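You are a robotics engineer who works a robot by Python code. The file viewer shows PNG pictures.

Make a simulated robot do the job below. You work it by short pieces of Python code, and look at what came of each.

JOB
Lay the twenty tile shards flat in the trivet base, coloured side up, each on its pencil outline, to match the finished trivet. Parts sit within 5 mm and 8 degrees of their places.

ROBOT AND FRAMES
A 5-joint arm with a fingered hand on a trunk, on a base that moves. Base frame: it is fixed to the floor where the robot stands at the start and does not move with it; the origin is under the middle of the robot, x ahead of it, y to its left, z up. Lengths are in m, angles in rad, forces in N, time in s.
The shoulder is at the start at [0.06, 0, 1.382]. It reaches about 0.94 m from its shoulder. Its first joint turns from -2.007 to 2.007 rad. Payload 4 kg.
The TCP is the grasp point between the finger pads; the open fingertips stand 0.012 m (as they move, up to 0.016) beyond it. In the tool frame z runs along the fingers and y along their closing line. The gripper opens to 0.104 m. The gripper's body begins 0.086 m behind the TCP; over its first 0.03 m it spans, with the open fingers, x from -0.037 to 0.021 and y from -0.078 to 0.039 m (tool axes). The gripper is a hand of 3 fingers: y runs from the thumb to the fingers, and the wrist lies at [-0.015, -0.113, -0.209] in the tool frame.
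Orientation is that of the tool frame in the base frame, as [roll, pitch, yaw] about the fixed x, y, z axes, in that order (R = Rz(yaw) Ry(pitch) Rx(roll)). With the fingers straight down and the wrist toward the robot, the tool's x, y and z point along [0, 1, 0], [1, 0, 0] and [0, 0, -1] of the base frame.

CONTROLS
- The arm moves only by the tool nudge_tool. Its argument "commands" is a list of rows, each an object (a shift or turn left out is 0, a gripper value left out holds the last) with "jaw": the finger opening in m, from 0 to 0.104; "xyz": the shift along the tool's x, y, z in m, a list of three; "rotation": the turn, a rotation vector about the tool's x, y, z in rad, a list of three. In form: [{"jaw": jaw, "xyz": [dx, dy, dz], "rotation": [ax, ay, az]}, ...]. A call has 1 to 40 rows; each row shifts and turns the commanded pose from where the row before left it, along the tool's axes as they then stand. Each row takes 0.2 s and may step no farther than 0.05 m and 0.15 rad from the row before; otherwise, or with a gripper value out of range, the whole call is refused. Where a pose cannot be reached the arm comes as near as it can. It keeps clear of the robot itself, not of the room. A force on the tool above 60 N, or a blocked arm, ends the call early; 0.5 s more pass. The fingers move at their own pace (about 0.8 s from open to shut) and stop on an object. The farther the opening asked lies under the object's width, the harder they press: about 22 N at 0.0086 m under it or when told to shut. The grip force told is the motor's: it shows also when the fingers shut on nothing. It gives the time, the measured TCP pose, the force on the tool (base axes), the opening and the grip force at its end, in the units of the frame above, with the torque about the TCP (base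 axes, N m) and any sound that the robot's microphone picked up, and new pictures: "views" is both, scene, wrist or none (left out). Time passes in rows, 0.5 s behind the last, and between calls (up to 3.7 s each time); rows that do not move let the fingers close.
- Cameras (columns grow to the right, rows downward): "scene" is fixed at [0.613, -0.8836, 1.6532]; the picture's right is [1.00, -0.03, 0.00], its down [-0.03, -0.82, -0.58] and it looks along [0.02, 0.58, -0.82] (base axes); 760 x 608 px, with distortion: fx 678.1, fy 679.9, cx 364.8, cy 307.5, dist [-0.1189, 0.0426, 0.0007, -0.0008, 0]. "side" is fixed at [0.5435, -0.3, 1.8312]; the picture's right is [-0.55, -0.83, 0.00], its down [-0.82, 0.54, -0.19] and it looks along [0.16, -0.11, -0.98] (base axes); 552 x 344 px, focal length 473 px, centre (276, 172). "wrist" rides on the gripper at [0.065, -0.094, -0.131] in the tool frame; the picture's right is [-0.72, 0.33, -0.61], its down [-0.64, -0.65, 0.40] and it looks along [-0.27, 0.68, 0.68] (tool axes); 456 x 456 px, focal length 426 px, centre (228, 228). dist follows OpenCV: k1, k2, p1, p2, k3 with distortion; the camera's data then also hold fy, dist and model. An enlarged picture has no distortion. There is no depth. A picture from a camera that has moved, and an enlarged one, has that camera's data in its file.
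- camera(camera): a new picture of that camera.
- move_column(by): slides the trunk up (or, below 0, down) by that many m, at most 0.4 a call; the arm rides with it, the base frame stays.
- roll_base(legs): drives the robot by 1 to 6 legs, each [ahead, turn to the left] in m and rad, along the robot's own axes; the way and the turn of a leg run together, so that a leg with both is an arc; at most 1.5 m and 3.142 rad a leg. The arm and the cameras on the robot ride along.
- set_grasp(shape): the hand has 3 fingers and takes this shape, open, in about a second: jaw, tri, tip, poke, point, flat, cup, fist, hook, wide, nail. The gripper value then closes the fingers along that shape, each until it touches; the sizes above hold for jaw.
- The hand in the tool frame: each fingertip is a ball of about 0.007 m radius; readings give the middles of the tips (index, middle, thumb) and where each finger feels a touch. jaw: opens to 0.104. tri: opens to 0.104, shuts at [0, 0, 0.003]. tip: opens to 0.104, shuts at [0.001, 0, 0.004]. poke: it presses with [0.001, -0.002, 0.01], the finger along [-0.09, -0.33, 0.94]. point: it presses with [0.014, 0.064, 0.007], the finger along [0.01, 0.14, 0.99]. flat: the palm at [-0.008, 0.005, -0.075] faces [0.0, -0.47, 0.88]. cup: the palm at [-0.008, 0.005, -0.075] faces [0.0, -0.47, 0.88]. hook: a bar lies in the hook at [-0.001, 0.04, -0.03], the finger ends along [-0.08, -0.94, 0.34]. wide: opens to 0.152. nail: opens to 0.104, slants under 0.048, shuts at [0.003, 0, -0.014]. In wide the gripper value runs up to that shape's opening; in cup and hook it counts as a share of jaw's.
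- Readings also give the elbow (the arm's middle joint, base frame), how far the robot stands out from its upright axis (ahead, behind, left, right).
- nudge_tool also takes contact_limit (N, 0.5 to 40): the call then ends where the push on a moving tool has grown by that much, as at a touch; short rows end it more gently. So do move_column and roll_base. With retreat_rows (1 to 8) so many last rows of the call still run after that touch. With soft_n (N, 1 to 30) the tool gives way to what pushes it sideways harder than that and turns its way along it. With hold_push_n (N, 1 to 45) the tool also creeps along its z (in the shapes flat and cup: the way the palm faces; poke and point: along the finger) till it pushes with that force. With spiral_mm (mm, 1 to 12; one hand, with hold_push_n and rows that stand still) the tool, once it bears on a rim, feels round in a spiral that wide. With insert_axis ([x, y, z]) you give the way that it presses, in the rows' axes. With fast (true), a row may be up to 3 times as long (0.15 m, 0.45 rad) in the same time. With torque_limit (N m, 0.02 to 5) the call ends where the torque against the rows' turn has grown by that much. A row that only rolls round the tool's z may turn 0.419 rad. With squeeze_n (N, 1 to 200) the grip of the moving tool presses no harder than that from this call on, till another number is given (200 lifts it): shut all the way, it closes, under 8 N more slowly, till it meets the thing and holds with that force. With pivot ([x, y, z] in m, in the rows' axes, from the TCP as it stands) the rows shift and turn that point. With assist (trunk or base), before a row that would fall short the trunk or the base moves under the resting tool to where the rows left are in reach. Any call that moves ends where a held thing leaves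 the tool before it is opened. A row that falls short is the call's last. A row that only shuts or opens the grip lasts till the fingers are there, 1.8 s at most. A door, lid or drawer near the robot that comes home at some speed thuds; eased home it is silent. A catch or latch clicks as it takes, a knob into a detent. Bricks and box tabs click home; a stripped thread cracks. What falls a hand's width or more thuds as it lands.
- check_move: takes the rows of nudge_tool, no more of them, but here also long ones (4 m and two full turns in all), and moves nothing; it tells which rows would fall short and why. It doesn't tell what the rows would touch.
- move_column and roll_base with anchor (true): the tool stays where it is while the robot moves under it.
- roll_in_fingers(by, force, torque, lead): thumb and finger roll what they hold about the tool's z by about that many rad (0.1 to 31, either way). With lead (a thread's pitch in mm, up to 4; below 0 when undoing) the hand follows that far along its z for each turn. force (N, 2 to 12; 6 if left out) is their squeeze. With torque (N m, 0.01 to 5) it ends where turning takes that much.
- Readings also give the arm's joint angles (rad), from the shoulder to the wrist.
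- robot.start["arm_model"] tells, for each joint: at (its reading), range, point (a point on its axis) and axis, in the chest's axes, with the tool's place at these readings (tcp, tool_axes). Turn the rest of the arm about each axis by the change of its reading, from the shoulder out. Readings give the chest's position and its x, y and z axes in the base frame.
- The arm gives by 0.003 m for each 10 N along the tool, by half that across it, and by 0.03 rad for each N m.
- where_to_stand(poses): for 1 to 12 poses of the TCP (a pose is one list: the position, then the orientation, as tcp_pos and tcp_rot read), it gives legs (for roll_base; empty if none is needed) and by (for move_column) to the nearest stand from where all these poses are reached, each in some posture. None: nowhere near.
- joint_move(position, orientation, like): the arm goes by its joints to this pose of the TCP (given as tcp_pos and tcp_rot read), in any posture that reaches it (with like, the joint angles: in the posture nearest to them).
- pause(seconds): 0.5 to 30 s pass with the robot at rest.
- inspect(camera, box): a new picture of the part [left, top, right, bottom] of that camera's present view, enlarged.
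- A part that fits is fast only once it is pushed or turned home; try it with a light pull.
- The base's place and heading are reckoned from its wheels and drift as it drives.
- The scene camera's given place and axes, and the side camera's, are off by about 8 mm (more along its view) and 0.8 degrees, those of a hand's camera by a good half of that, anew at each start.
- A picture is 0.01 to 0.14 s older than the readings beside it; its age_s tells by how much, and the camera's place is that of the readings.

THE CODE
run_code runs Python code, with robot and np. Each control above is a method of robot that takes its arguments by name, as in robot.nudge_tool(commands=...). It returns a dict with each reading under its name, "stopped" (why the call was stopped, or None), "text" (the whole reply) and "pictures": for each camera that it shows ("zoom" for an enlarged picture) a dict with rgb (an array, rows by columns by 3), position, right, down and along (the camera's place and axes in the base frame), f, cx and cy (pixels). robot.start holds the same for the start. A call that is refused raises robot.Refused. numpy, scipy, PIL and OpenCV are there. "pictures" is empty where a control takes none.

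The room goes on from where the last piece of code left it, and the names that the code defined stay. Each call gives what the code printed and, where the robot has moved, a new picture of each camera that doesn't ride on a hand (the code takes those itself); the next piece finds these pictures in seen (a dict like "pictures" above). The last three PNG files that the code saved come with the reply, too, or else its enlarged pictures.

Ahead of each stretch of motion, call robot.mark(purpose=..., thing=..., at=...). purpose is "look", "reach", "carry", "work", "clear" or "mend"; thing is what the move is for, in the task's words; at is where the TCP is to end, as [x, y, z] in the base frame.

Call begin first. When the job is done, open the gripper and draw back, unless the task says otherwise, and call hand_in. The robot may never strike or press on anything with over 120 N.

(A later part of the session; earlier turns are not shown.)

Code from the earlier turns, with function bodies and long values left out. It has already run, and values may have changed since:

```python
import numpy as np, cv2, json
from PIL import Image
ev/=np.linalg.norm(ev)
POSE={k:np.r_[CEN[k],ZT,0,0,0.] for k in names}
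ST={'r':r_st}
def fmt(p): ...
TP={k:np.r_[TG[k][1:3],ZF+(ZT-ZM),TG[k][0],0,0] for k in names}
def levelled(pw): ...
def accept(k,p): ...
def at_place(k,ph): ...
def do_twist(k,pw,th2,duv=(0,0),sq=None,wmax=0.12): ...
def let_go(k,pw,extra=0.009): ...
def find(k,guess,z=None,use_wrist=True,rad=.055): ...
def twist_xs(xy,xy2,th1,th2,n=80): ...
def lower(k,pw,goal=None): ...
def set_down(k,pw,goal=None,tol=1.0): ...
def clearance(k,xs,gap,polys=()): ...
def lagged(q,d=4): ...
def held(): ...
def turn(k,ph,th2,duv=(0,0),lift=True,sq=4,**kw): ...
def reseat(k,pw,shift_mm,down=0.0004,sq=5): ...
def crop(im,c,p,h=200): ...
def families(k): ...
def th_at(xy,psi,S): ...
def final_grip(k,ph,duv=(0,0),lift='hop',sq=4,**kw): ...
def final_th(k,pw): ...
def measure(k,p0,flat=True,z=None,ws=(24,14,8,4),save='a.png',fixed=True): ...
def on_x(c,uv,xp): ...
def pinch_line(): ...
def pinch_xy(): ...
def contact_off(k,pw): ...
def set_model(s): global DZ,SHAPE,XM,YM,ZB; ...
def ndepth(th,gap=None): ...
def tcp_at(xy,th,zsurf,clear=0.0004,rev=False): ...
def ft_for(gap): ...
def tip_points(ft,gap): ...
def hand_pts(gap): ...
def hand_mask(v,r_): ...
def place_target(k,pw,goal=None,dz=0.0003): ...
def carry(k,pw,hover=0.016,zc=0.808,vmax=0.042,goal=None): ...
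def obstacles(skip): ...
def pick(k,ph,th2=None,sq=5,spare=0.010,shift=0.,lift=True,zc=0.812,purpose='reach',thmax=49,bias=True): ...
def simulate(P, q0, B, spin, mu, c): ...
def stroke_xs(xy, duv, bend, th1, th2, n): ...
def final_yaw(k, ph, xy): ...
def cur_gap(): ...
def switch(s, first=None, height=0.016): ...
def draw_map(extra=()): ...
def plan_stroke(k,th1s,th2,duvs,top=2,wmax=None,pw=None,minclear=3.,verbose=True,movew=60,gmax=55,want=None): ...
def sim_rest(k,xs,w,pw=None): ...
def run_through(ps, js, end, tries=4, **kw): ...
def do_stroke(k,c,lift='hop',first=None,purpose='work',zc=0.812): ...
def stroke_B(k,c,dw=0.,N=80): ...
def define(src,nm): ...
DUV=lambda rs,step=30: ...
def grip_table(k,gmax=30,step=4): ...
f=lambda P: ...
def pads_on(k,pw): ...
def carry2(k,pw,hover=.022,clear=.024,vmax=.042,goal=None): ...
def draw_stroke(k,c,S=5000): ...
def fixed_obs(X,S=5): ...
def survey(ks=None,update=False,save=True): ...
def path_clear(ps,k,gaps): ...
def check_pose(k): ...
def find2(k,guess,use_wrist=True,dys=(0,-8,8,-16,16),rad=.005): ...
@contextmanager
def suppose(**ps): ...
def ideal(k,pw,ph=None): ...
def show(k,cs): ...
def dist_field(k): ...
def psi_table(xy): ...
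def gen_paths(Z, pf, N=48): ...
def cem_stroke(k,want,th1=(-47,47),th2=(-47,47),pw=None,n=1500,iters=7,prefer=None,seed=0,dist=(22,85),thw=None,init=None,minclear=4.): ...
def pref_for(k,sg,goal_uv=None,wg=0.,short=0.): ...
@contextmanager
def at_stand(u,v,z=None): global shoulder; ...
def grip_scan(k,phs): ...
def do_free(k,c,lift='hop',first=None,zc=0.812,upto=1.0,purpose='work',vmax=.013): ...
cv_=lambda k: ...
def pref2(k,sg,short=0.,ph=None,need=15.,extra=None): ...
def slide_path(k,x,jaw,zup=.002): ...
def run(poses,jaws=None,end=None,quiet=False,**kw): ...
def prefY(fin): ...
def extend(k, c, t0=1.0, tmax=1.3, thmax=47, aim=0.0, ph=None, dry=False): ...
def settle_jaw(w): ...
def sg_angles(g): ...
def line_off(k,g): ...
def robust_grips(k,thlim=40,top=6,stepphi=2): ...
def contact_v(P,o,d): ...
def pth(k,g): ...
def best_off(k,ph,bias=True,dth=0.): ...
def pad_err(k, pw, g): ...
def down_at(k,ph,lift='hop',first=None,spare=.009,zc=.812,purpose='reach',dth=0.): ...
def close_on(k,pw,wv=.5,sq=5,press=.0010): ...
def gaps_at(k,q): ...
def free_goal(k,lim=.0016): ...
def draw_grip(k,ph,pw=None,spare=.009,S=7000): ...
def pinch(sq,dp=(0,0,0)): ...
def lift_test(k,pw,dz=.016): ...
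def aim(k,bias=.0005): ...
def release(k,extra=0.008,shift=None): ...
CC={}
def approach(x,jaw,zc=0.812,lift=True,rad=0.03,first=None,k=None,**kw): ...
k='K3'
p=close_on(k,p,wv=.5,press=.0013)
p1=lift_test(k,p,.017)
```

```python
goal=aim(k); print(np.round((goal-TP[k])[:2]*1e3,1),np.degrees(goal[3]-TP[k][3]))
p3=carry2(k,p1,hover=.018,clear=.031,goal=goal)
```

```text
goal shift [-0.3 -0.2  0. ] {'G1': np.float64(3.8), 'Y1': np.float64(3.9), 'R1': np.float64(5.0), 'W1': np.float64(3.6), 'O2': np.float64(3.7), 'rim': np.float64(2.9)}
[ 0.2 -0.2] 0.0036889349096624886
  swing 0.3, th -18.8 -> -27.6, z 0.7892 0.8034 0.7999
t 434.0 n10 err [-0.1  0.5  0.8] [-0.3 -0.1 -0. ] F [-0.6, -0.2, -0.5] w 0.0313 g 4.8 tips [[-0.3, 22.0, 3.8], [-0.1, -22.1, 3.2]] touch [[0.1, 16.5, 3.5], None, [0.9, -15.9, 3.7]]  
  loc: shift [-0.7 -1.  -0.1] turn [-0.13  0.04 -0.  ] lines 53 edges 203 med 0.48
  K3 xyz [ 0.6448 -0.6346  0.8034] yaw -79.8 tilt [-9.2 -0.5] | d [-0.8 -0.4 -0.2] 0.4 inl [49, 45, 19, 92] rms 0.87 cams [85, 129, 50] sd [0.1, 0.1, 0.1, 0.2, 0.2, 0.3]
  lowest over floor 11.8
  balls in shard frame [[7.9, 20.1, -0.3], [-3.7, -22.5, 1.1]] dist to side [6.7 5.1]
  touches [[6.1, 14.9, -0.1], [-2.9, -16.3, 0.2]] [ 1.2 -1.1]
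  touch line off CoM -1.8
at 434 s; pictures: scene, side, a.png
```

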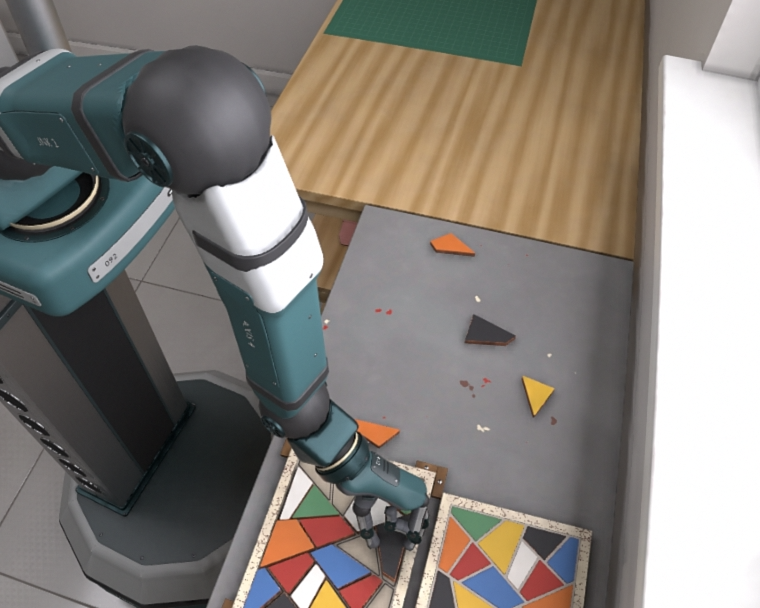

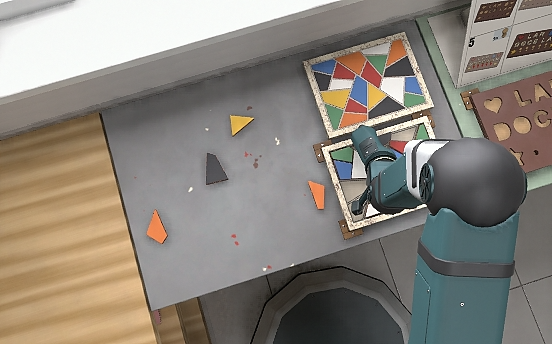

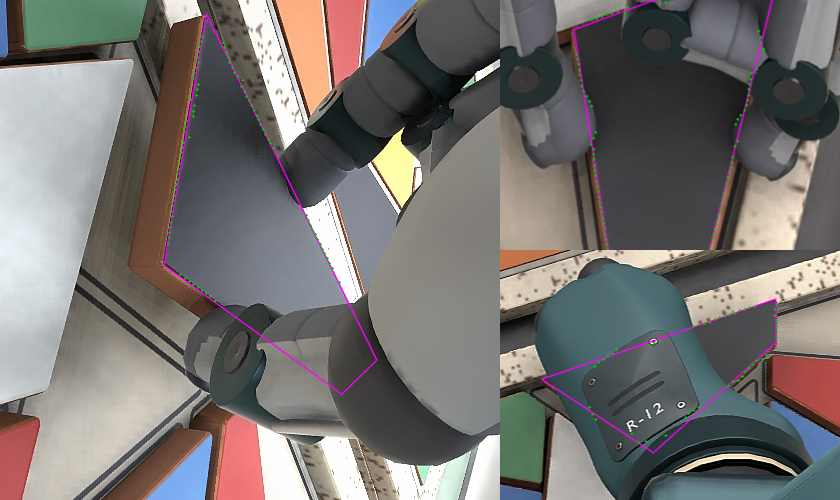

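```python
p4=lower(k,p3,goal); print(gaps_at(k,levelled(p4)[0]))
```

```text
  swing 9.1 deg, th -27.6 -> -27.2, shift [  0.8   0.3 -10. ] tips need [ 6.9 -0. ] bottom over floor at release 8.0 mm
t 435.1 n4 err [1.2 0.2 0.7] [-0.3  0.1  0.1] F [0.2, 0.3, -0.3] w 0.0313 g 5.4 tips [[-0.3, 22.0, 3.8], [-0.1, -22.1, 3.2]] touch [[1.6, 17.0, 3.0], None, [0.4, -16.3, 4.3]]  
  loc: shift [ 0.2 -0.9  0.3] turn [-0.19  0.08  0.12] lines 36 edges 197 med 0.51
  K3 xyz [ 0.6467 -0.6341  0.7937] yaw -80.1 tilt [-8.7 -0.1] | d [1.1 0.2 0.3] 0.0 inl [60, 53, 18, 98] rms 0.79 cams [89, 127, 45] sd [0.1, 0.1, 0.1, 0.1, 0.2, 0.3]
  held: off goal [1.1 0.1 0.1] lowest 2.3
{'G1': np.float64(0.00423672220886373), 'Y1': np.float64(0.005471386038629622), 'R1': np.float64(0.006249177048543109), 'W1': np.float64(0.004068819657604528), 'O2': np.float64(0.004704602004686087), 'rim': np.float64(0.0013257936643910062)}
at 435 s; pictures: scene, side, a.png
```

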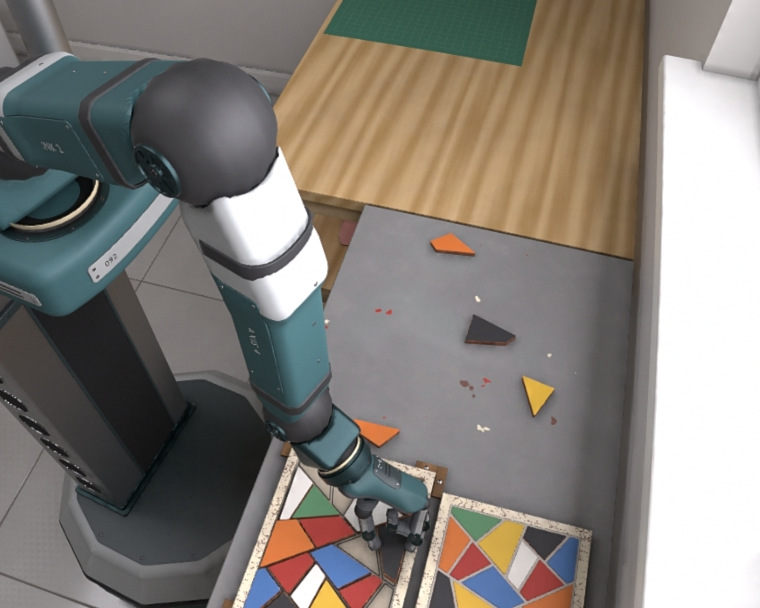

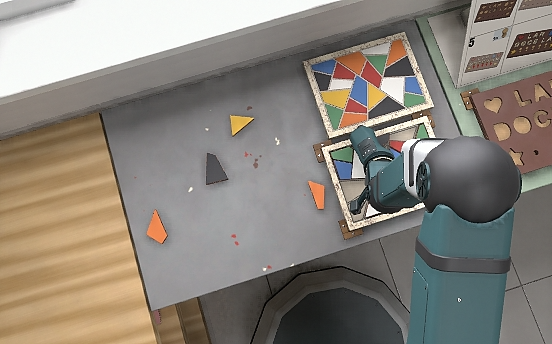

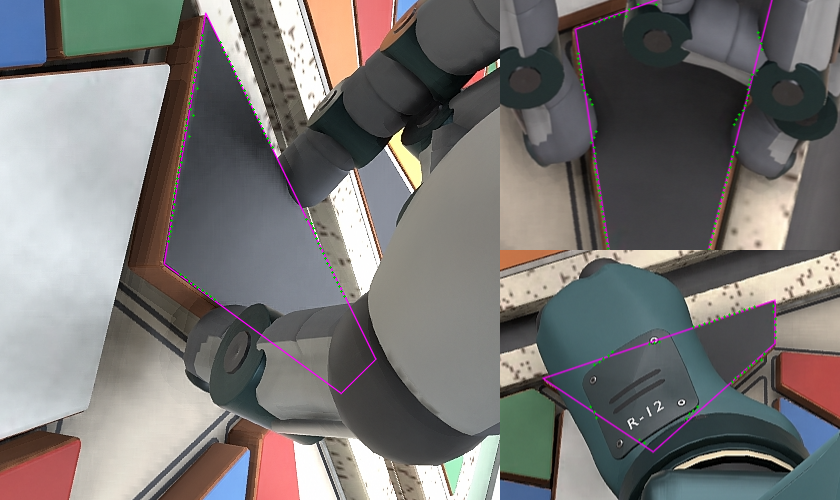

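```python
print(ev)
p=release(k,shift=np.r_[-.0015*ev[:2],0]); print(p)
```

```text
[ 0.95679828 -0.29075256]
t 436.8 n3 err [ 0.7 -0.3  0.7] [-0.3 -0.1  0.1] F [0.6, 0.0, -0.1] w 0.0407 g 0.0 tips [[0.7, 26.6, 4.4], [-1.0, -28.4, 2.3]]   {'mean force': [-0.05, -0.15, -0.11]}
  loc: shift [ 0.4 -0.1  0.3] turn [-0.16  0.07  0.12] lines 23 edges 187 med 0.50
  K3 xyz [ 0.6458 -0.6348  0.7859] yaw -80.3 tilt [-0.6  0.1] | d [ 0.3 -0.8  0.3] -0.1 inl [63, 63, 16, 113] rms 0.77 cams [106, 138, 43] sd [0.1, 0.1, 0.1, 0.1, 0.2, 0.3]
  released: off [ 0.3 -0.8  0.3] -0.1 deg
  loc: shift [ 0.4 -0.1  0.3] turn [-0.16  0.07  0.12] lines 23 edges 187 med 0.49
  K3 xyz [ 0.6457 -0.6348  0.7858] yaw -80.3 tilt [-0.3 -0. ] | d [-0.   0.   0.2] 0.0 inl [63, 61, 17, 109] rms 0.84 cams [106, 139, 43] sd [0.1, 0.1, 0.1, 0.1, 0.2, 0.2]
[ 6.45739839e-01 -6.34761517e-01  7.85809379e-01 -1.40095735e+00
 -5.59829951e-03 -3.45684586e-04]
at 437 s; pictures: scene, side, a.png
```

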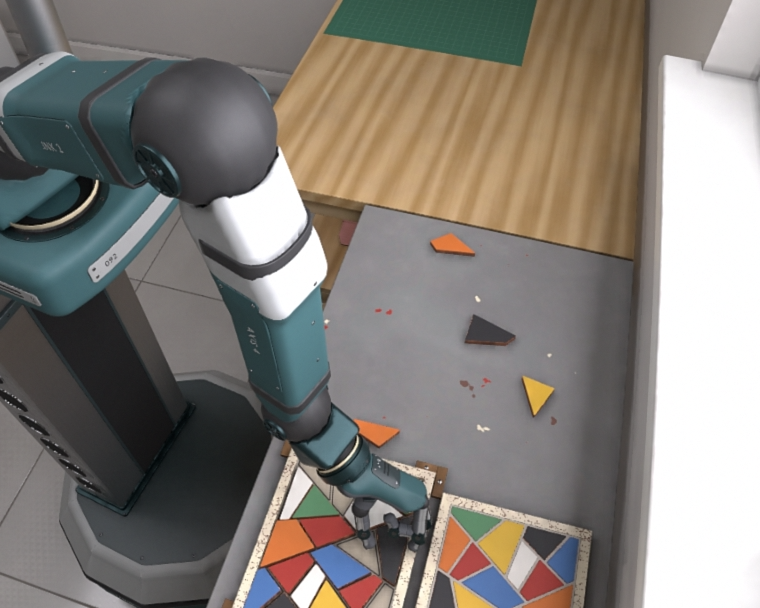

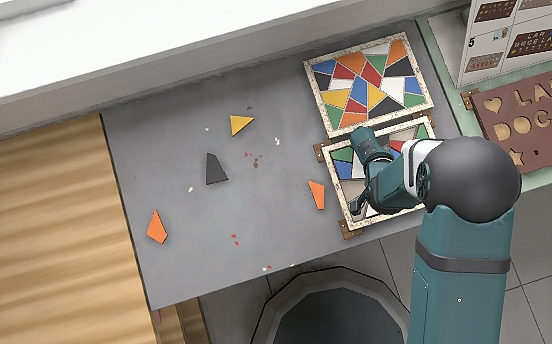

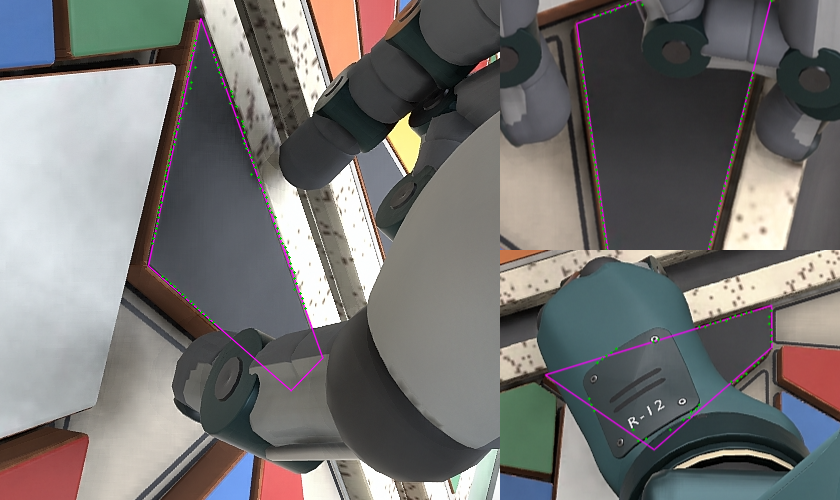

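```python
accept(k,p)
survey(['O2','K2','O3','Y1'])
```

```text
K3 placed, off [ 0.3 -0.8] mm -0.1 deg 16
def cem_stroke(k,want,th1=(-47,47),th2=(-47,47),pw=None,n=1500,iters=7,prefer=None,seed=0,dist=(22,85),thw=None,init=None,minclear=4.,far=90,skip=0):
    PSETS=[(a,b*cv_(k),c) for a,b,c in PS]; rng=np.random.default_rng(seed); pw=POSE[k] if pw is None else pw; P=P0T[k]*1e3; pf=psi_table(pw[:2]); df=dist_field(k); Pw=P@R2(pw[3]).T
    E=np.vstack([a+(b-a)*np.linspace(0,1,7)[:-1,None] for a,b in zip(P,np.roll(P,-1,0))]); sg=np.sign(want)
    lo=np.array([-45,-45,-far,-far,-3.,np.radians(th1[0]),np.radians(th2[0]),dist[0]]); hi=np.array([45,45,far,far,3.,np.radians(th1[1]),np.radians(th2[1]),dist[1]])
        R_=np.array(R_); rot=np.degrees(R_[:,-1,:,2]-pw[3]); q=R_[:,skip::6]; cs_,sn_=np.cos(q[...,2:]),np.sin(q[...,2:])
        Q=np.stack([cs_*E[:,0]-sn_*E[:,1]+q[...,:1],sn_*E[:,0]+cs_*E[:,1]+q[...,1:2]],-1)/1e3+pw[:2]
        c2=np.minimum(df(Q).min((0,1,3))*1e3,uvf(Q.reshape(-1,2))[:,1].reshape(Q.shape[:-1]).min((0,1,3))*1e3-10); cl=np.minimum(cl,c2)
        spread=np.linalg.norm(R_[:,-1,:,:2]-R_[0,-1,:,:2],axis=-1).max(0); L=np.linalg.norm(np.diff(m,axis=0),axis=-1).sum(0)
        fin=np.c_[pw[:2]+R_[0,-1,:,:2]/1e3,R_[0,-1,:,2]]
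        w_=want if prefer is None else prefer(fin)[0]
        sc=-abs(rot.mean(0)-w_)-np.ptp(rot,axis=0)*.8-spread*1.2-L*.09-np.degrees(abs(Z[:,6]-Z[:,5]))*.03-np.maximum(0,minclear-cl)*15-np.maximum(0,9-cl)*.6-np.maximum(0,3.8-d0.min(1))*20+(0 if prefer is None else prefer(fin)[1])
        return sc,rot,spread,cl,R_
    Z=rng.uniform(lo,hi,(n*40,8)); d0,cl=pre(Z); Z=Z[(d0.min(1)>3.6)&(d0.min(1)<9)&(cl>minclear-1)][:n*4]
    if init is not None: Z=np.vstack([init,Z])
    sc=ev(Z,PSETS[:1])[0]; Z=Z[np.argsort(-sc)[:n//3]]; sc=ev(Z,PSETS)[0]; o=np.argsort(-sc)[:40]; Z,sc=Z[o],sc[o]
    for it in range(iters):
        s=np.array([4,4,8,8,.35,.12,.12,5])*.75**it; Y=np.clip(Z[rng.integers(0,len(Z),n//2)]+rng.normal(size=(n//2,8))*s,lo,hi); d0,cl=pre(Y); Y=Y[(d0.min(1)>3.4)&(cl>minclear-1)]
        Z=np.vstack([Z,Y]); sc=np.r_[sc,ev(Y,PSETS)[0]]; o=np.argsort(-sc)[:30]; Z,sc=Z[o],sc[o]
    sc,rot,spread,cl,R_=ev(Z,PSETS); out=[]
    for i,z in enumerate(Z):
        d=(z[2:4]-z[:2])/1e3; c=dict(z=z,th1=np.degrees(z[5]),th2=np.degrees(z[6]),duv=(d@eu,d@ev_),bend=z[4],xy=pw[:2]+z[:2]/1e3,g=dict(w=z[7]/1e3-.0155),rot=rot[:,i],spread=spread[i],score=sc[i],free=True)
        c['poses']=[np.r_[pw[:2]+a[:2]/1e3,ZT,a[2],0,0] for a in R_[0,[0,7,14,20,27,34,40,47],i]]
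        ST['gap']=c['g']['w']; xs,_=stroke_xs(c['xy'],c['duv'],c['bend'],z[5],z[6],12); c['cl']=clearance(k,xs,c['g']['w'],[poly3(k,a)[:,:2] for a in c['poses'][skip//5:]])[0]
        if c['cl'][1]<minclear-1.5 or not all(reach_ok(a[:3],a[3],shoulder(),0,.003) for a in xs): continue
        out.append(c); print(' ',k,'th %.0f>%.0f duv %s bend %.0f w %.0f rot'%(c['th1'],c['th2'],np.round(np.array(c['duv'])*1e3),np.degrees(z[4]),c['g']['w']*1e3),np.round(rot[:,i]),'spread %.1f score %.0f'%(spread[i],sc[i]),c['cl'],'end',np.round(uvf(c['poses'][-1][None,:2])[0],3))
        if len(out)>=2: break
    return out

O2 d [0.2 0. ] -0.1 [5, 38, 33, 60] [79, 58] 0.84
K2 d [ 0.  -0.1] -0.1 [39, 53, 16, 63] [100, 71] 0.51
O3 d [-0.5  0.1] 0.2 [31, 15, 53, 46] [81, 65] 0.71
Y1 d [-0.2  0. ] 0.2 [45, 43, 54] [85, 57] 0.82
at 437 s; pictures: a.png
```

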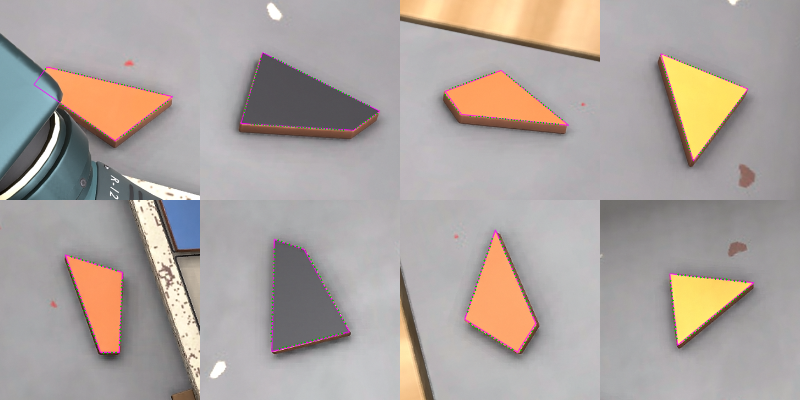

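```python
import time
j='O2'; t0=time.time(); print(ideal(j,POSE[j]))
CC[j]=[c for s in(0,1) for c in cem_stroke(j,-70,th1=(-47,10),th2=(0,47),seed=s,prefer=pref2(j,-1,short=-4,need=20),dist=(30,75),minclear=5)[:1]]
show(j,CC[j]); print(time.time()-t0)
if CC[j]: Image.fromarray(np.hstack([draw_stroke(j,c) for c in CC[j]])).save('a.png')
```

```text
-66.4929326097733
  O2 th -13>45 duv [-58.  34.] bend -111 w 54 rot [-62. -60. -64. -62. -63. -62. -63. -62. -62.] spread 1.5 score -14 ('mPIP-mat', 12.0) end [0.371 0.177]
  O2 th -11>47 duv [-56.  34.] bend -105 w 55 rot [-63. -61. -65. -63. -64. -62. -63. -63. -63.] spread 1.6 score -14 ('mPIP-mat', 11.1) end [0.375 0.178]
  O2 th -11>47 duv [-66.  38.] bend -94 w 52 rot [-61. -59. -63. -61. -61. -60. -61. -61. -61.] spread 1.3 score -14 ('mPIP-mat', 10.9) end [0.364 0.18 ]
  O2 th -13>43 duv [-55.  37.] bend -105 w 52 rot [-62. -60. -65. -63. -63. -62. -63. -62. -62.] spread 1.5 score -14 ('mPIP-mat', 13.2) end [0.373 0.18 ]
     -> [0.371 0.177] yaw -62 ideal -59
     -> [0.364 0.18 ] yaw -61 ideal -58
61.99062466621399
at 437 s; pictures: a.png
```

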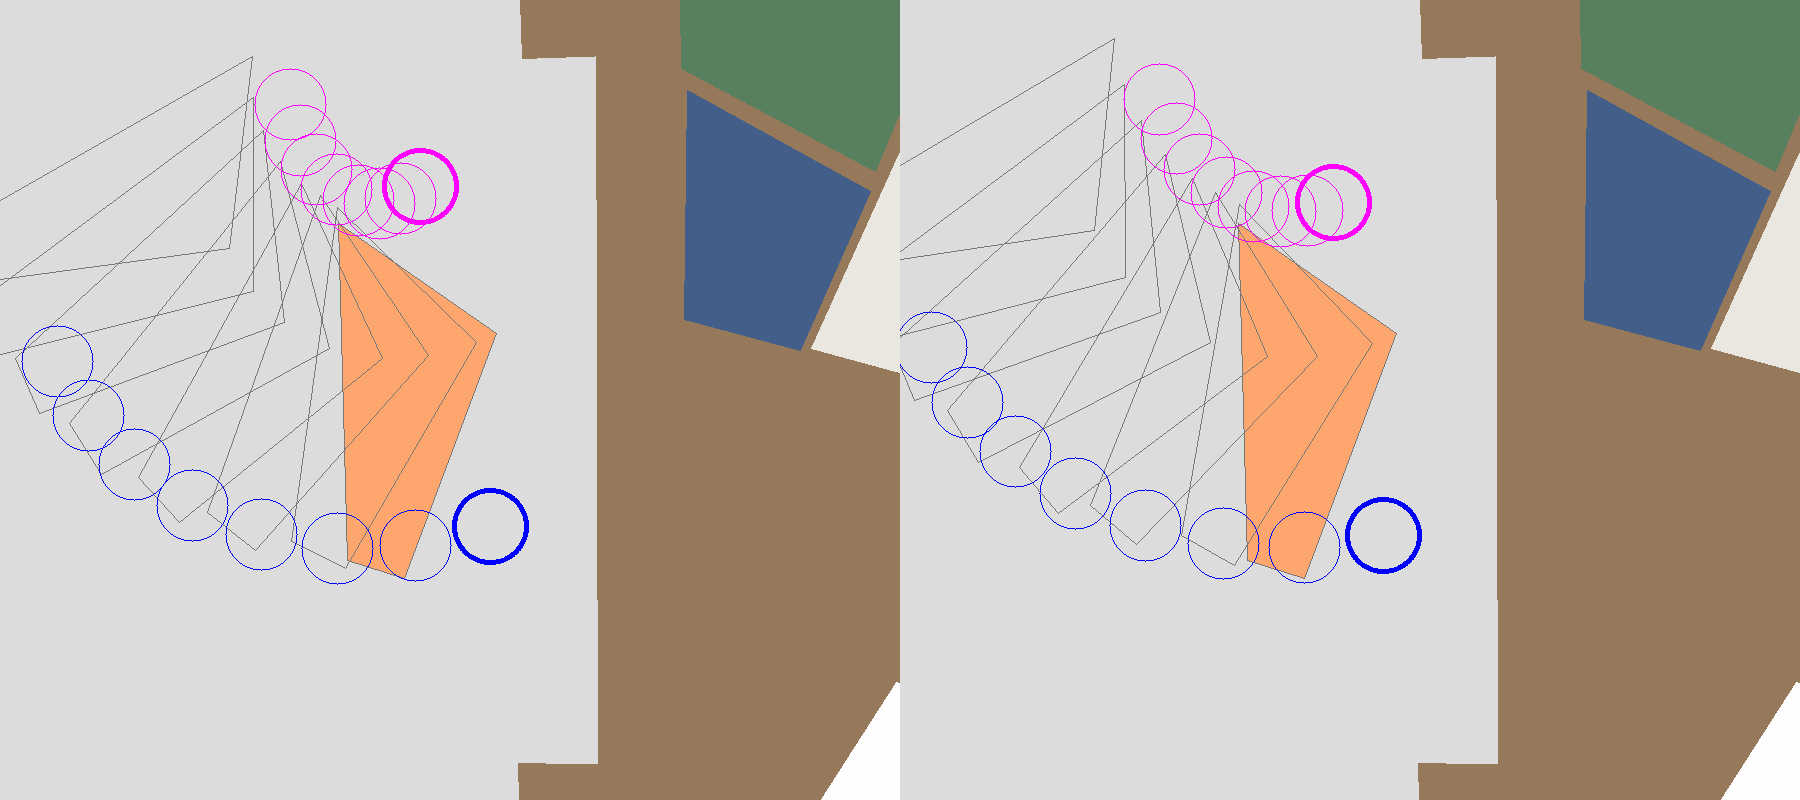

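```python
C2=[c for s in(2,3) for c in cem_stroke(j,-70,th1=(-47,10),th2=(0,47),seed=s,prefer=pref2(j,-1,short=-6,need=20),dist=(40,60),minclear=5)[:1]]
show(j,C2)
if C2: Image.fromarray(np.hstack([draw_stroke(j,c) for c in C2])).save('a.png')
```

```text
O2 th -6>45 duv [-57.  59.] bend -84 w 44 rot [-64. -63. -67. -65. -64. -63. -65. -65. -64.] spread 1.3 score -14 ('mPIP-cleat', 6.7) end [0.374 0.2  ]
  O2 th -5>45 duv [-57.  57.] bend -86 w 44 rot [-65. -63. -67. -66. -64. -64. -66. -66. -64.] spread 1.3 score -15 ('mPIP-cleat', 6.4) end [0.378 0.198]
  O2 th -11>47 duv [-58.  47.] bend -100 w 44 rot [-64. -62. -66. -65. -65. -63. -64. -64. -64.] spread 1.3 score -15 ('mPIP-cleat', 8.3) end [0.372 0.191]
  O2 th -12>46 duv [-62.  47.] bend -98 w 44 rot [-63. -61. -65. -65. -65. -63. -64. -63. -63.] spread 1.2 score -15 ('mPIP-cleat', 9.4) end [0.369 0.192]
     -> [0.374 0.2  ] yaw -64 ideal -60
     -> [0.372 0.191] yaw -64 ideal -59
at 437 s; pictures: a.png
```

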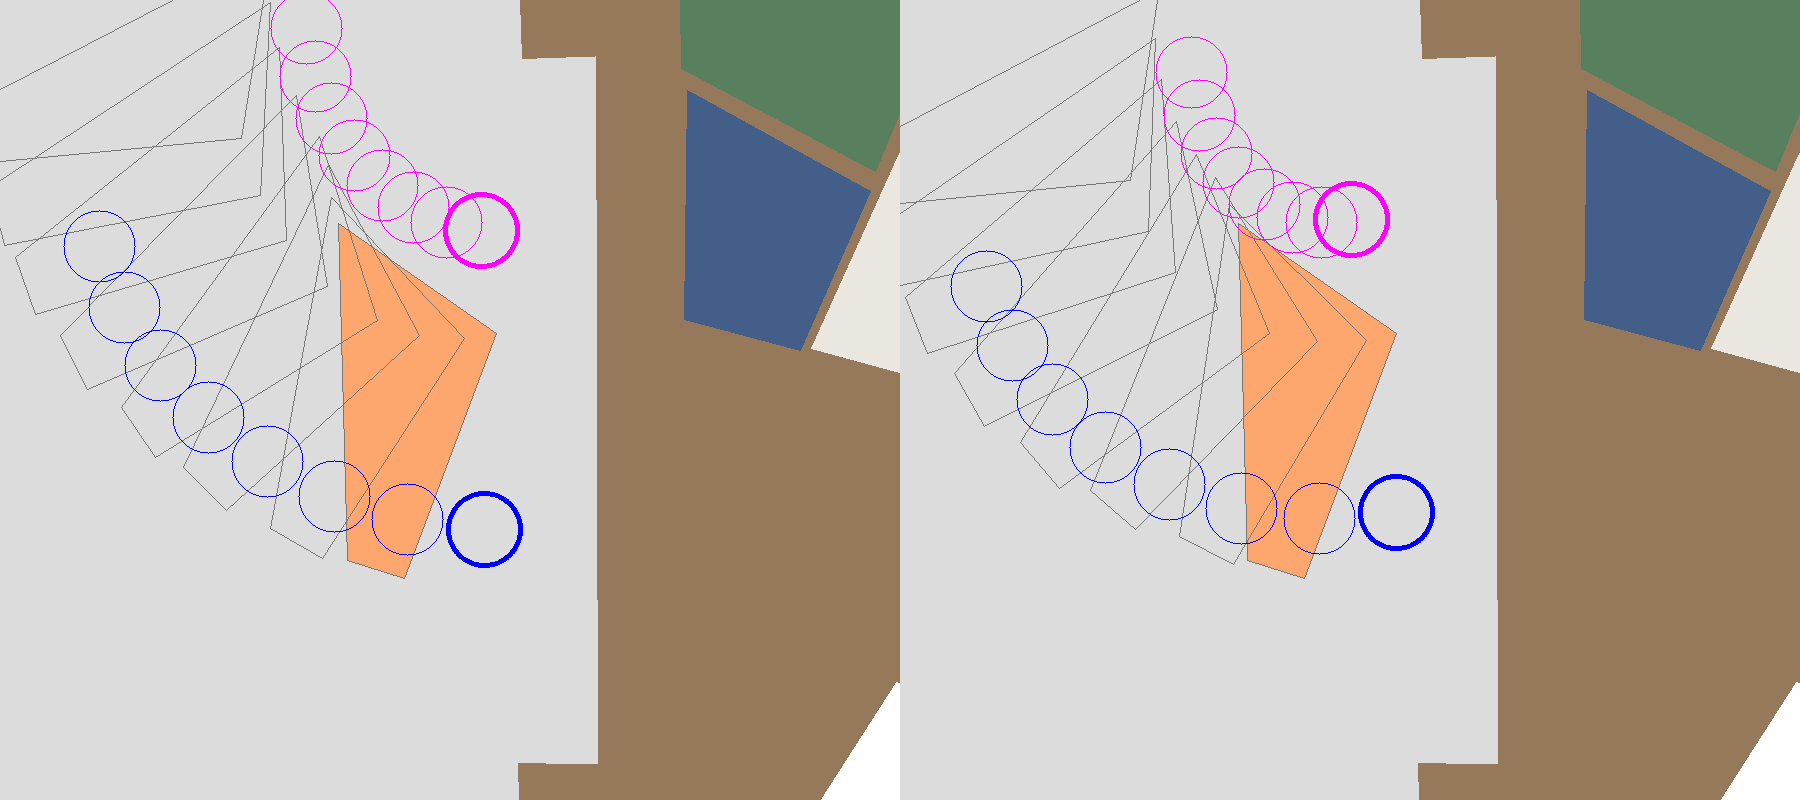

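```python
k='O2'; c=C2[1]; ST['chk']=1
p=do_free(k,c,lift='arc'); print(fmt(p), ideal(k,p))
```

```text
check O2 0.2 mm -0.1 deg [5, 38, 33, 60]
  arc 0 way clear ('base', np.float64(10.1))
t 439.0 n9 err [ 0.  -1.3  1.3] [-0.1  0.2  0. ] F [-0.4, -0.5, -0.1] w 0.0449 g 0.0 tips [[0.0, 29.0, 3.9], [-1.0, -30.3, 2.7]]   
  loc: shift [-0.1 -1.2 -0.2] turn [-0.    0.01  0.11] lines 8 edges 77 med 0.69
t 442.7 n16 err [ 0.5 -0.4 -0.4] [-0.2  0.1 -0. ] F [0.3, -0.1, 0.6] w 0.0450 g 0.1 tips [[0.0, 29.0, 3.9], [-1.0, -30.3, 2.7]] touch [None, None, [-5.3, -32.0, 10.8]]  
  expected xyz [ 0.6934 -0.4344  0.7758] yaw -63.8 tilt [0. 0.]
  loc: shift [-0.2 -0.1 -0.3] turn [-0.    0.02 -0.01] lines 0 edges 8 med 0.26
 found O2 xyz [ 0.6933 -0.4349  0.7765] yaw -64.2 tilt [ 0.1 -0.2] {'n': 245, 'inl': [12, 69, 29, 92], 'rms': 1.0, 'sd': [0.1, 0.1, 0.2, 0.2, 0.2, 0.2]}
xyz [ 0.6933 -0.4349  0.7758] yaw -64.2 tilt [0. 0.] -59.251551482093646
at 443 s; pictures: scene, side, a.png
```

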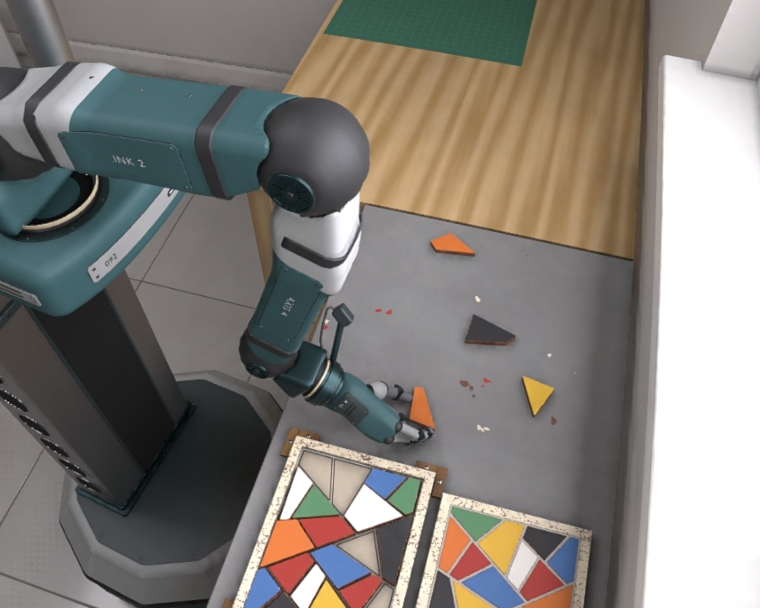

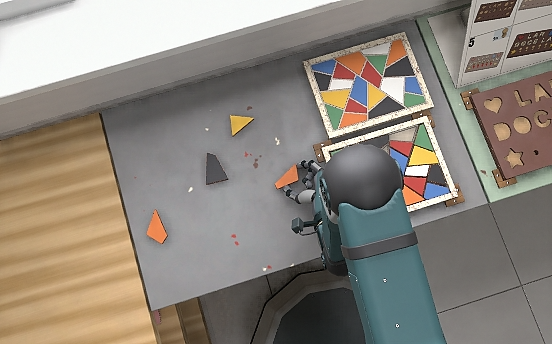

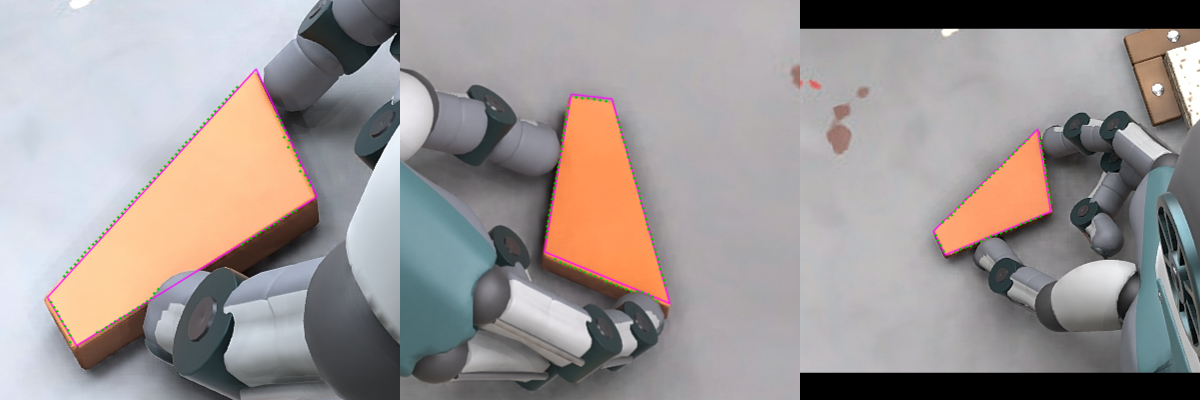

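```python
p=down_at(k,64,lift='hop',first=cur_gap()+.004)
```

```text
check O2 0.5 mm 0.4 deg [10, 43, 34, 56]
O2 g 12 com 0.1 mar 16.5 w 25.8 th -10.4 -> -14.1 ('iDIP-mat', 19.9)
  way clear ('cleat', np.float64(23.3))
t 446.5 n17 err [-0.7 -0.9 -0.5] [-0.1  0.1 -0.1] F [-1.2, -1.0, -0.4] w 0.0360 g 0.1 tips [[-0.4, 23.9, 4.2], [0.2, -25.1, 4.0]]   
  loc: shift [-0.3 -0.6 -0.6] turn [-0.01  0.06 -0.04] lines 0 edges 24 med 0.34
  hand by shard [-0.3 -1.2 -0.7]
  O2 xyz [ 0.6932 -0.4355  0.7756] yaw -63.2 tilt [ 0.9 -0.2] | d [-0.1 -0.7 -0.1] 0.9 inl [13, 51, 8, 63] rms 0.97 cams [76, 76, 7] sd [0.1, 0.1, 0.1, 0.2, 0.2, 0.2]
  pads: sideways [-1.  -0.1] gaps [5.2 4.1]
at 447 s; pictures: scene, side, a.png
```

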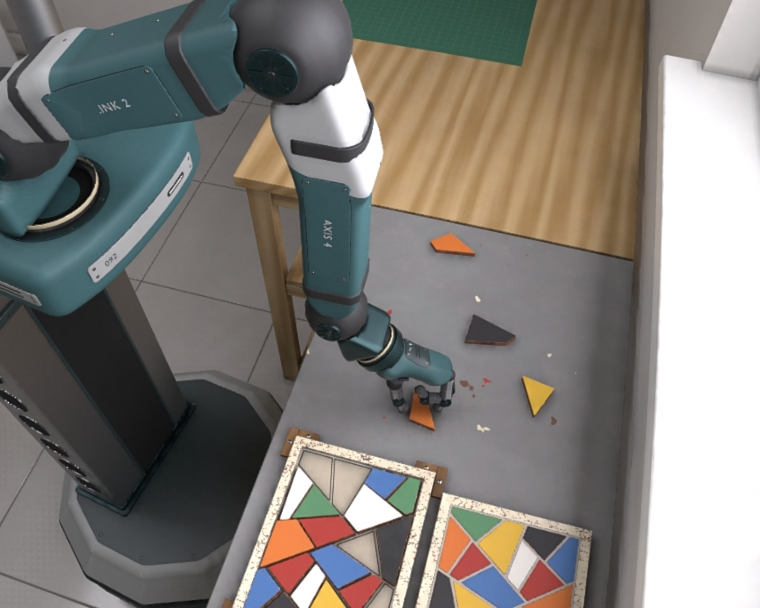

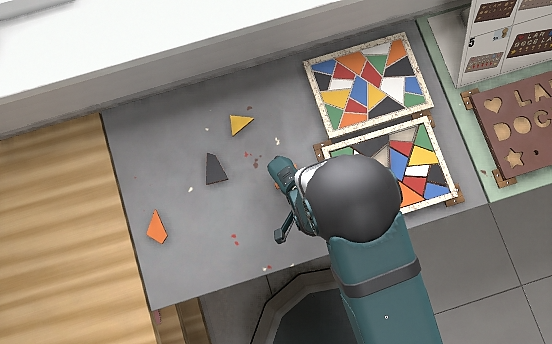

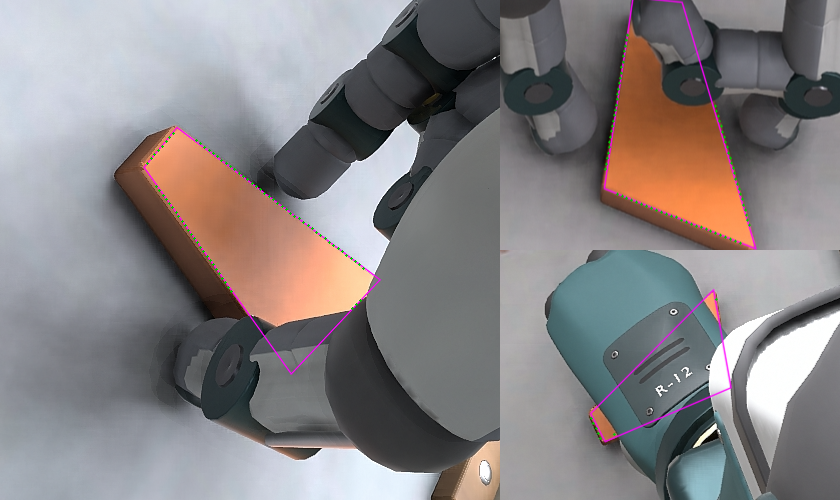

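```python
p=close_on(k,p,wv=.5,press=.0013)
```

```text
pads: sideways [-1.  -0.1] gaps [5.2 4.1]
  trim [-0.4  0.5 -0.8]
t 448.0 n4 err [ 0.4 -1.7 -0.3] [-0.1  0.1 -0.1] F [0.7, -0.3, 0.6] w 0.0230 g 2.6 tips [[-0.2, 18.8, 4.2], [0.2, -18.2, 2.9]] touch [[0.0, 14.7, 5.3], None, [-1.0, -11.5, 4.0]]  {'mean force': [-0.72, -0.09, 1.26]}
  loc: shift [ 0.  -0.4  0.1] turn [-0.    0.01 -0.04] lines 0 edges 24 med 0.42
  hand by shard [ 0.2 -0.9  0. ]
  O2 xyz [ 0.695  -0.4362  0.7756] yaw -63.7 tilt [ 1.  -0.3] | d [ 1.8 -0.7 -0. ] -0.5 inl [11, 42, 29, 49] rms 0.84 cams [57, 75, 7] sd [0.1, 0.1, 0.1, 0.2, 0.2, 0.2]
  pads: sideways [0.7 1.3] gaps [-1.7 -1. ]
  balls in shard frame [[5.9, 16.2, 0.3], [-11.2, -16.7, 1.7]] dist to side [5.4 6.3]
  touches [[4.1, 12.5, -0.8], [-7.0, -11.3, 0.8]] [ 1.4 -0.5]
  touch line off CoM 1.5
  need th -13.7 at -10.4
at 448 s; pictures: scene, side, a.png
```

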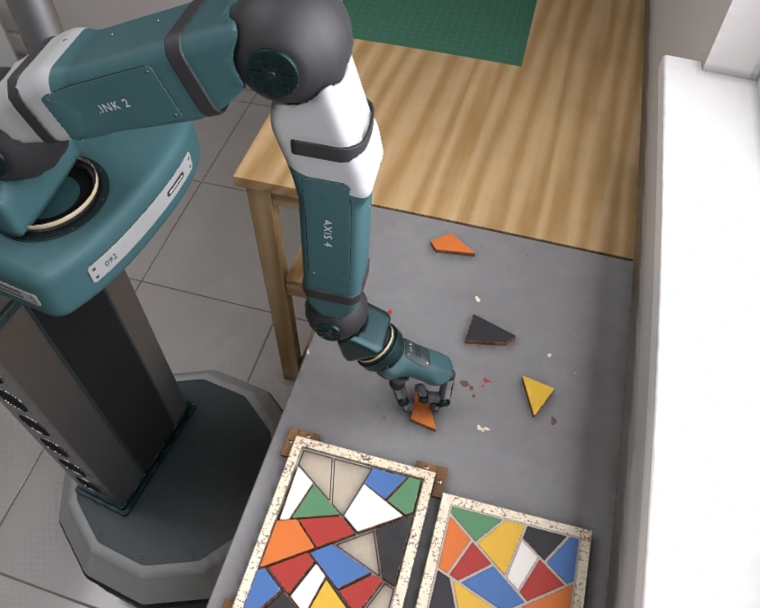

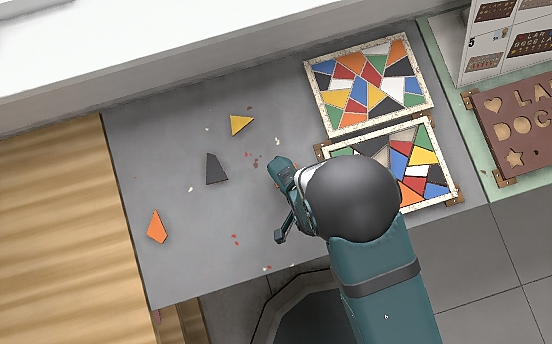

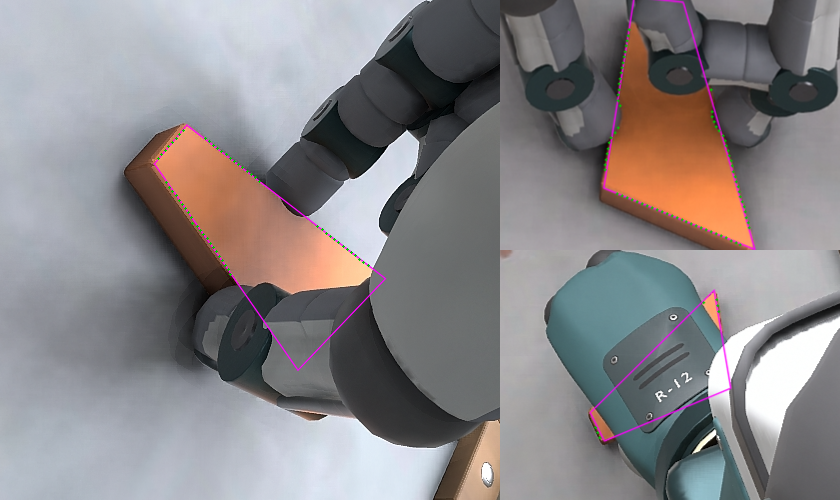

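```python
r=robot.camera(camera='wrist'); print({a:b for a,b in r.items() if a not in('pictures',)})
```

```text
{'stopped': None, 'text': 'taken', 'taken': ''}
at 448 s; pictures: none, as the robot has not moved
```

```python
p1=lift_test(k,p,.017)
```

```text
t 450.0 n8 err [-0.2 -0.9  0.2] [-0.1  0.1 -0.1] F [0.1, 0.4, -0.2] w 0.0234 g 2.5 tips [[-0.2, 18.8, 4.2], [0.2, -18.2, 2.9]] touch [[-1.4, 14.4, 4.5], None, [-0.7, -11.9, 4.0]]  
  loc: shift [-0.4 -0.6 -0.5] turn [-0.03  0.04 -0.03] lines 0 edges 34 med 0.36
  hand by shard [-0.6 -0.8 -0.5]
  O2 xyz [ 0.6941 -0.4363  0.7921] yaw -64.3 tilt [ 1.6 -0.4] | d [-0.9 -0.1 -0.7] -0.6 inl [11, 36, 29, 52] rms 0.81 cams [56, 84, 7] sd [0.1, 0.2, 0.2, 0.3, 0.6, 0.6]
  lowest over mat 15.6
  balls in shard frame [[5.7, 16.4, 0.2], [-11.1, -16.6, 1.7]] dist to side [5.6 6.2]
  touches [[4.8, 11.9, 0.2], [-7.4, -11.4, 0.8]] [ 1.1 -0.2]
  touch line off CoM 1.2
  pads: sideways [1.1 1.2] gaps [-1.6 -1.1]
at 450 s; pictures: scene, side, a.png
```

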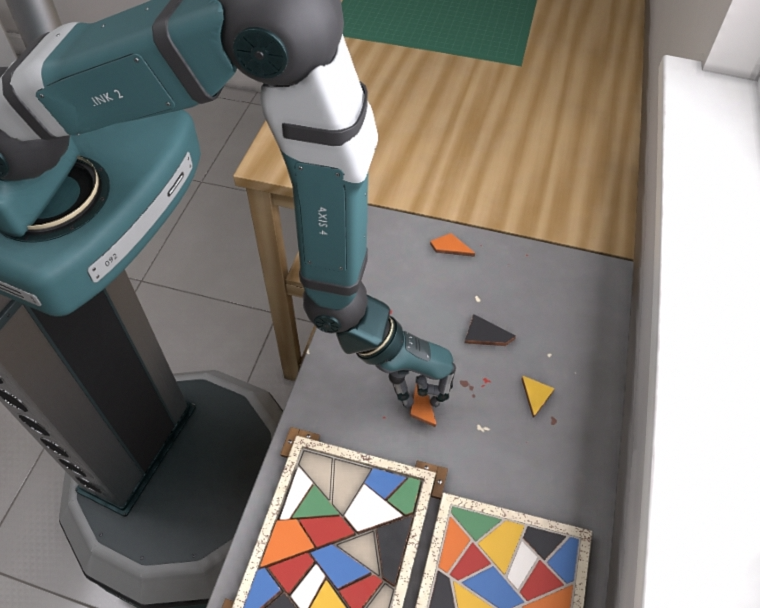

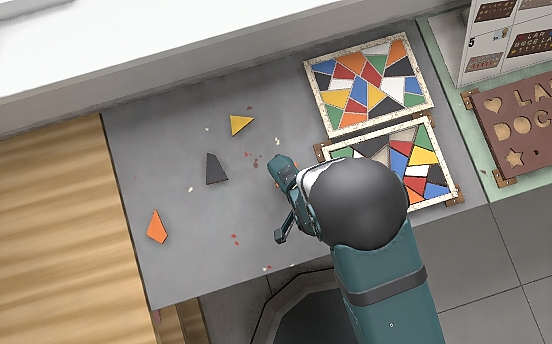

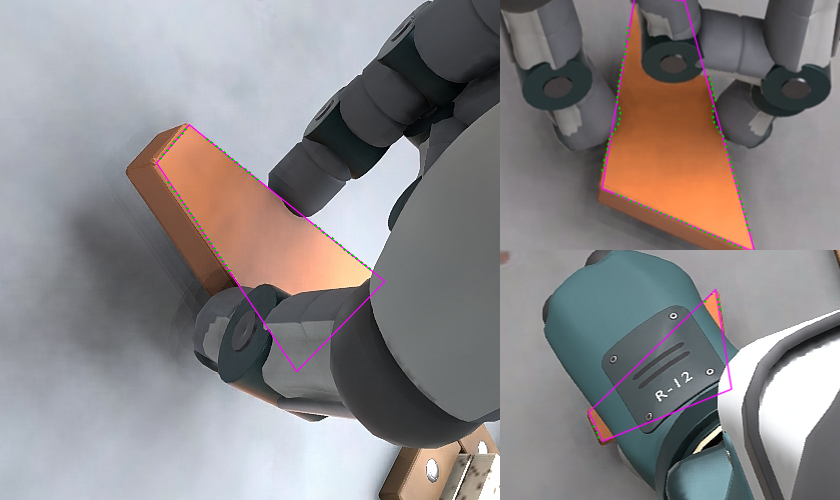

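```python
goal=aim(k); p3=carry2(k,p1,hover=.018,clear=.031,goal=goal,vmax=.038)
```

```text
goal shift [-0.5 -0.1  0.1] {'R1': np.float64(4.0), 'K3': np.float64(3.9), 'G2': np.float64(4.3), 'rim': np.float64(3.1)}
  swing -1.6, th -10.4 -> -14.1, z 0.7898 0.8052 0.8009
t 452.9 n13 err [-0.4 -0.8 -0. ] [-0.1  0.  -0.1] F [-0.9, -0.8, -0.5] w 0.0226 g 3.0 tips [[0.8, 19.5, 3.6], [-1.5, -17.6, 2.8]] touch [[-0.6, 13.5, 4.5], None, [-1.9, -12.2, 3.7]]  
  loc: shift [-0.7 -1.  -0.3] turn [ 0.    0.   -0.02] lines 24 edges 157 med 0.45
  O2 xyz [ 0.625  -0.7135  0.8027] yaw -87.6 tilt [-0.7 -1.5] | d [ 0.5  0.3 -0.8] 4.0 inl [12, 22, 3, 31] rms 0.74 cams [59, 7, 14] sd [0.1, 0.3, 0.3, 0.3, 0.5, 0.9]
  lowest over floor 16.7
  balls in shard frame [[7.0, 17.0, 1.0], [-9.8, -16.2, 3.4]] dist to side [6.5 5. ]
  touches [[5.3, 11.0, 0.7], [-6.6, -11.8, 2.5]] [ 0.3 -0.4]
  touch line off CoM 0.3
at 453 s; pictures: scene, side, a.png
```

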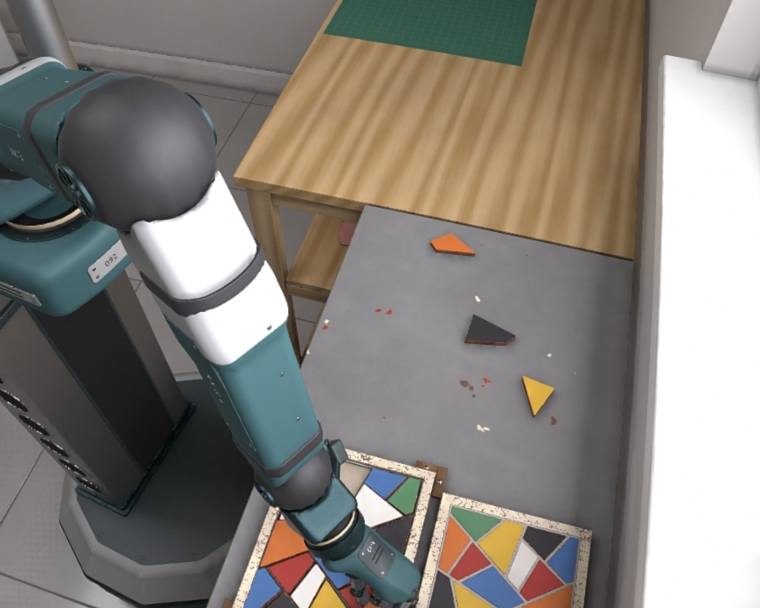

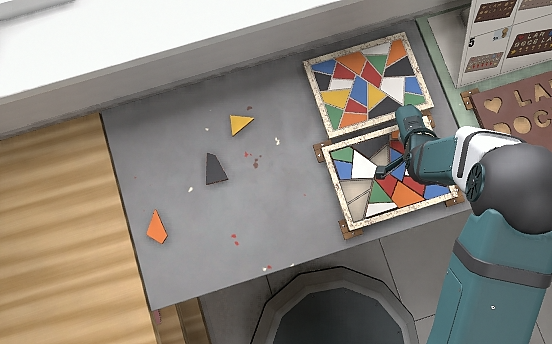

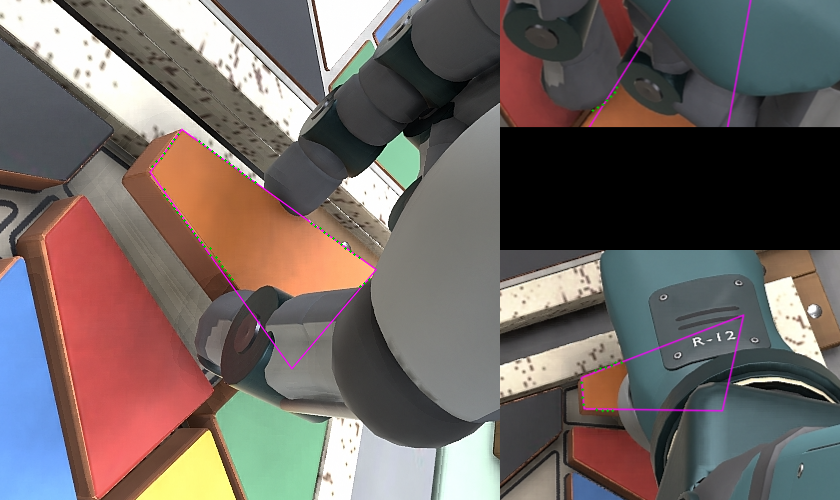

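```python
p4=lower(k,p3,goal); print(gaps_at(k,levelled(p4)[0]))
```

```text
swing -0.1 deg, th -14.1 -> -11.1, shift [-0.3 -0.6 -8.7] tips need [7.2 9.1] bottom over floor at release 8.4 mm
t 454.0 n4 err [-0.5 -0.3 -0.6] [ 0.   0.  -0.1] F [0.2, 0.2, -0.6] w 0.0232 g 3.6 tips [[0.8, 19.5, 3.6], [1.5, -17.6, 3.4]] touch [[0.0, 13.6, 4.2], None, [0.3, -12.1, 4.5]]  
  loc: shift [-1.  -0.8 -0.7] turn [-0.01 -0.   -0.02] lines 26 edges 154 med 0.53
  O2 xyz [ 0.6249 -0.7125  0.794 ] yaw -93.3 tilt [ 4.  -1.2] | d [0.3 1.3 0.1] -1.7 inl [12, 19, 2, 33] rms 0.52 cams [59, 4, 18] sd [0.1, 0.3, 0.3, 0.4, 0.5, 0.7]
  held: off goal [ 0.3  1.2 -1.8] lowest 5.8
{'R1': np.float64(0.003499902661208809), 'K3': np.float64(0.0023843760973129013), 'G2': np.float64(0.004844926858753429), 'rim': np.float64(0.0017084193351375454)}
at 454 s; pictures: scene, side, a.png
```

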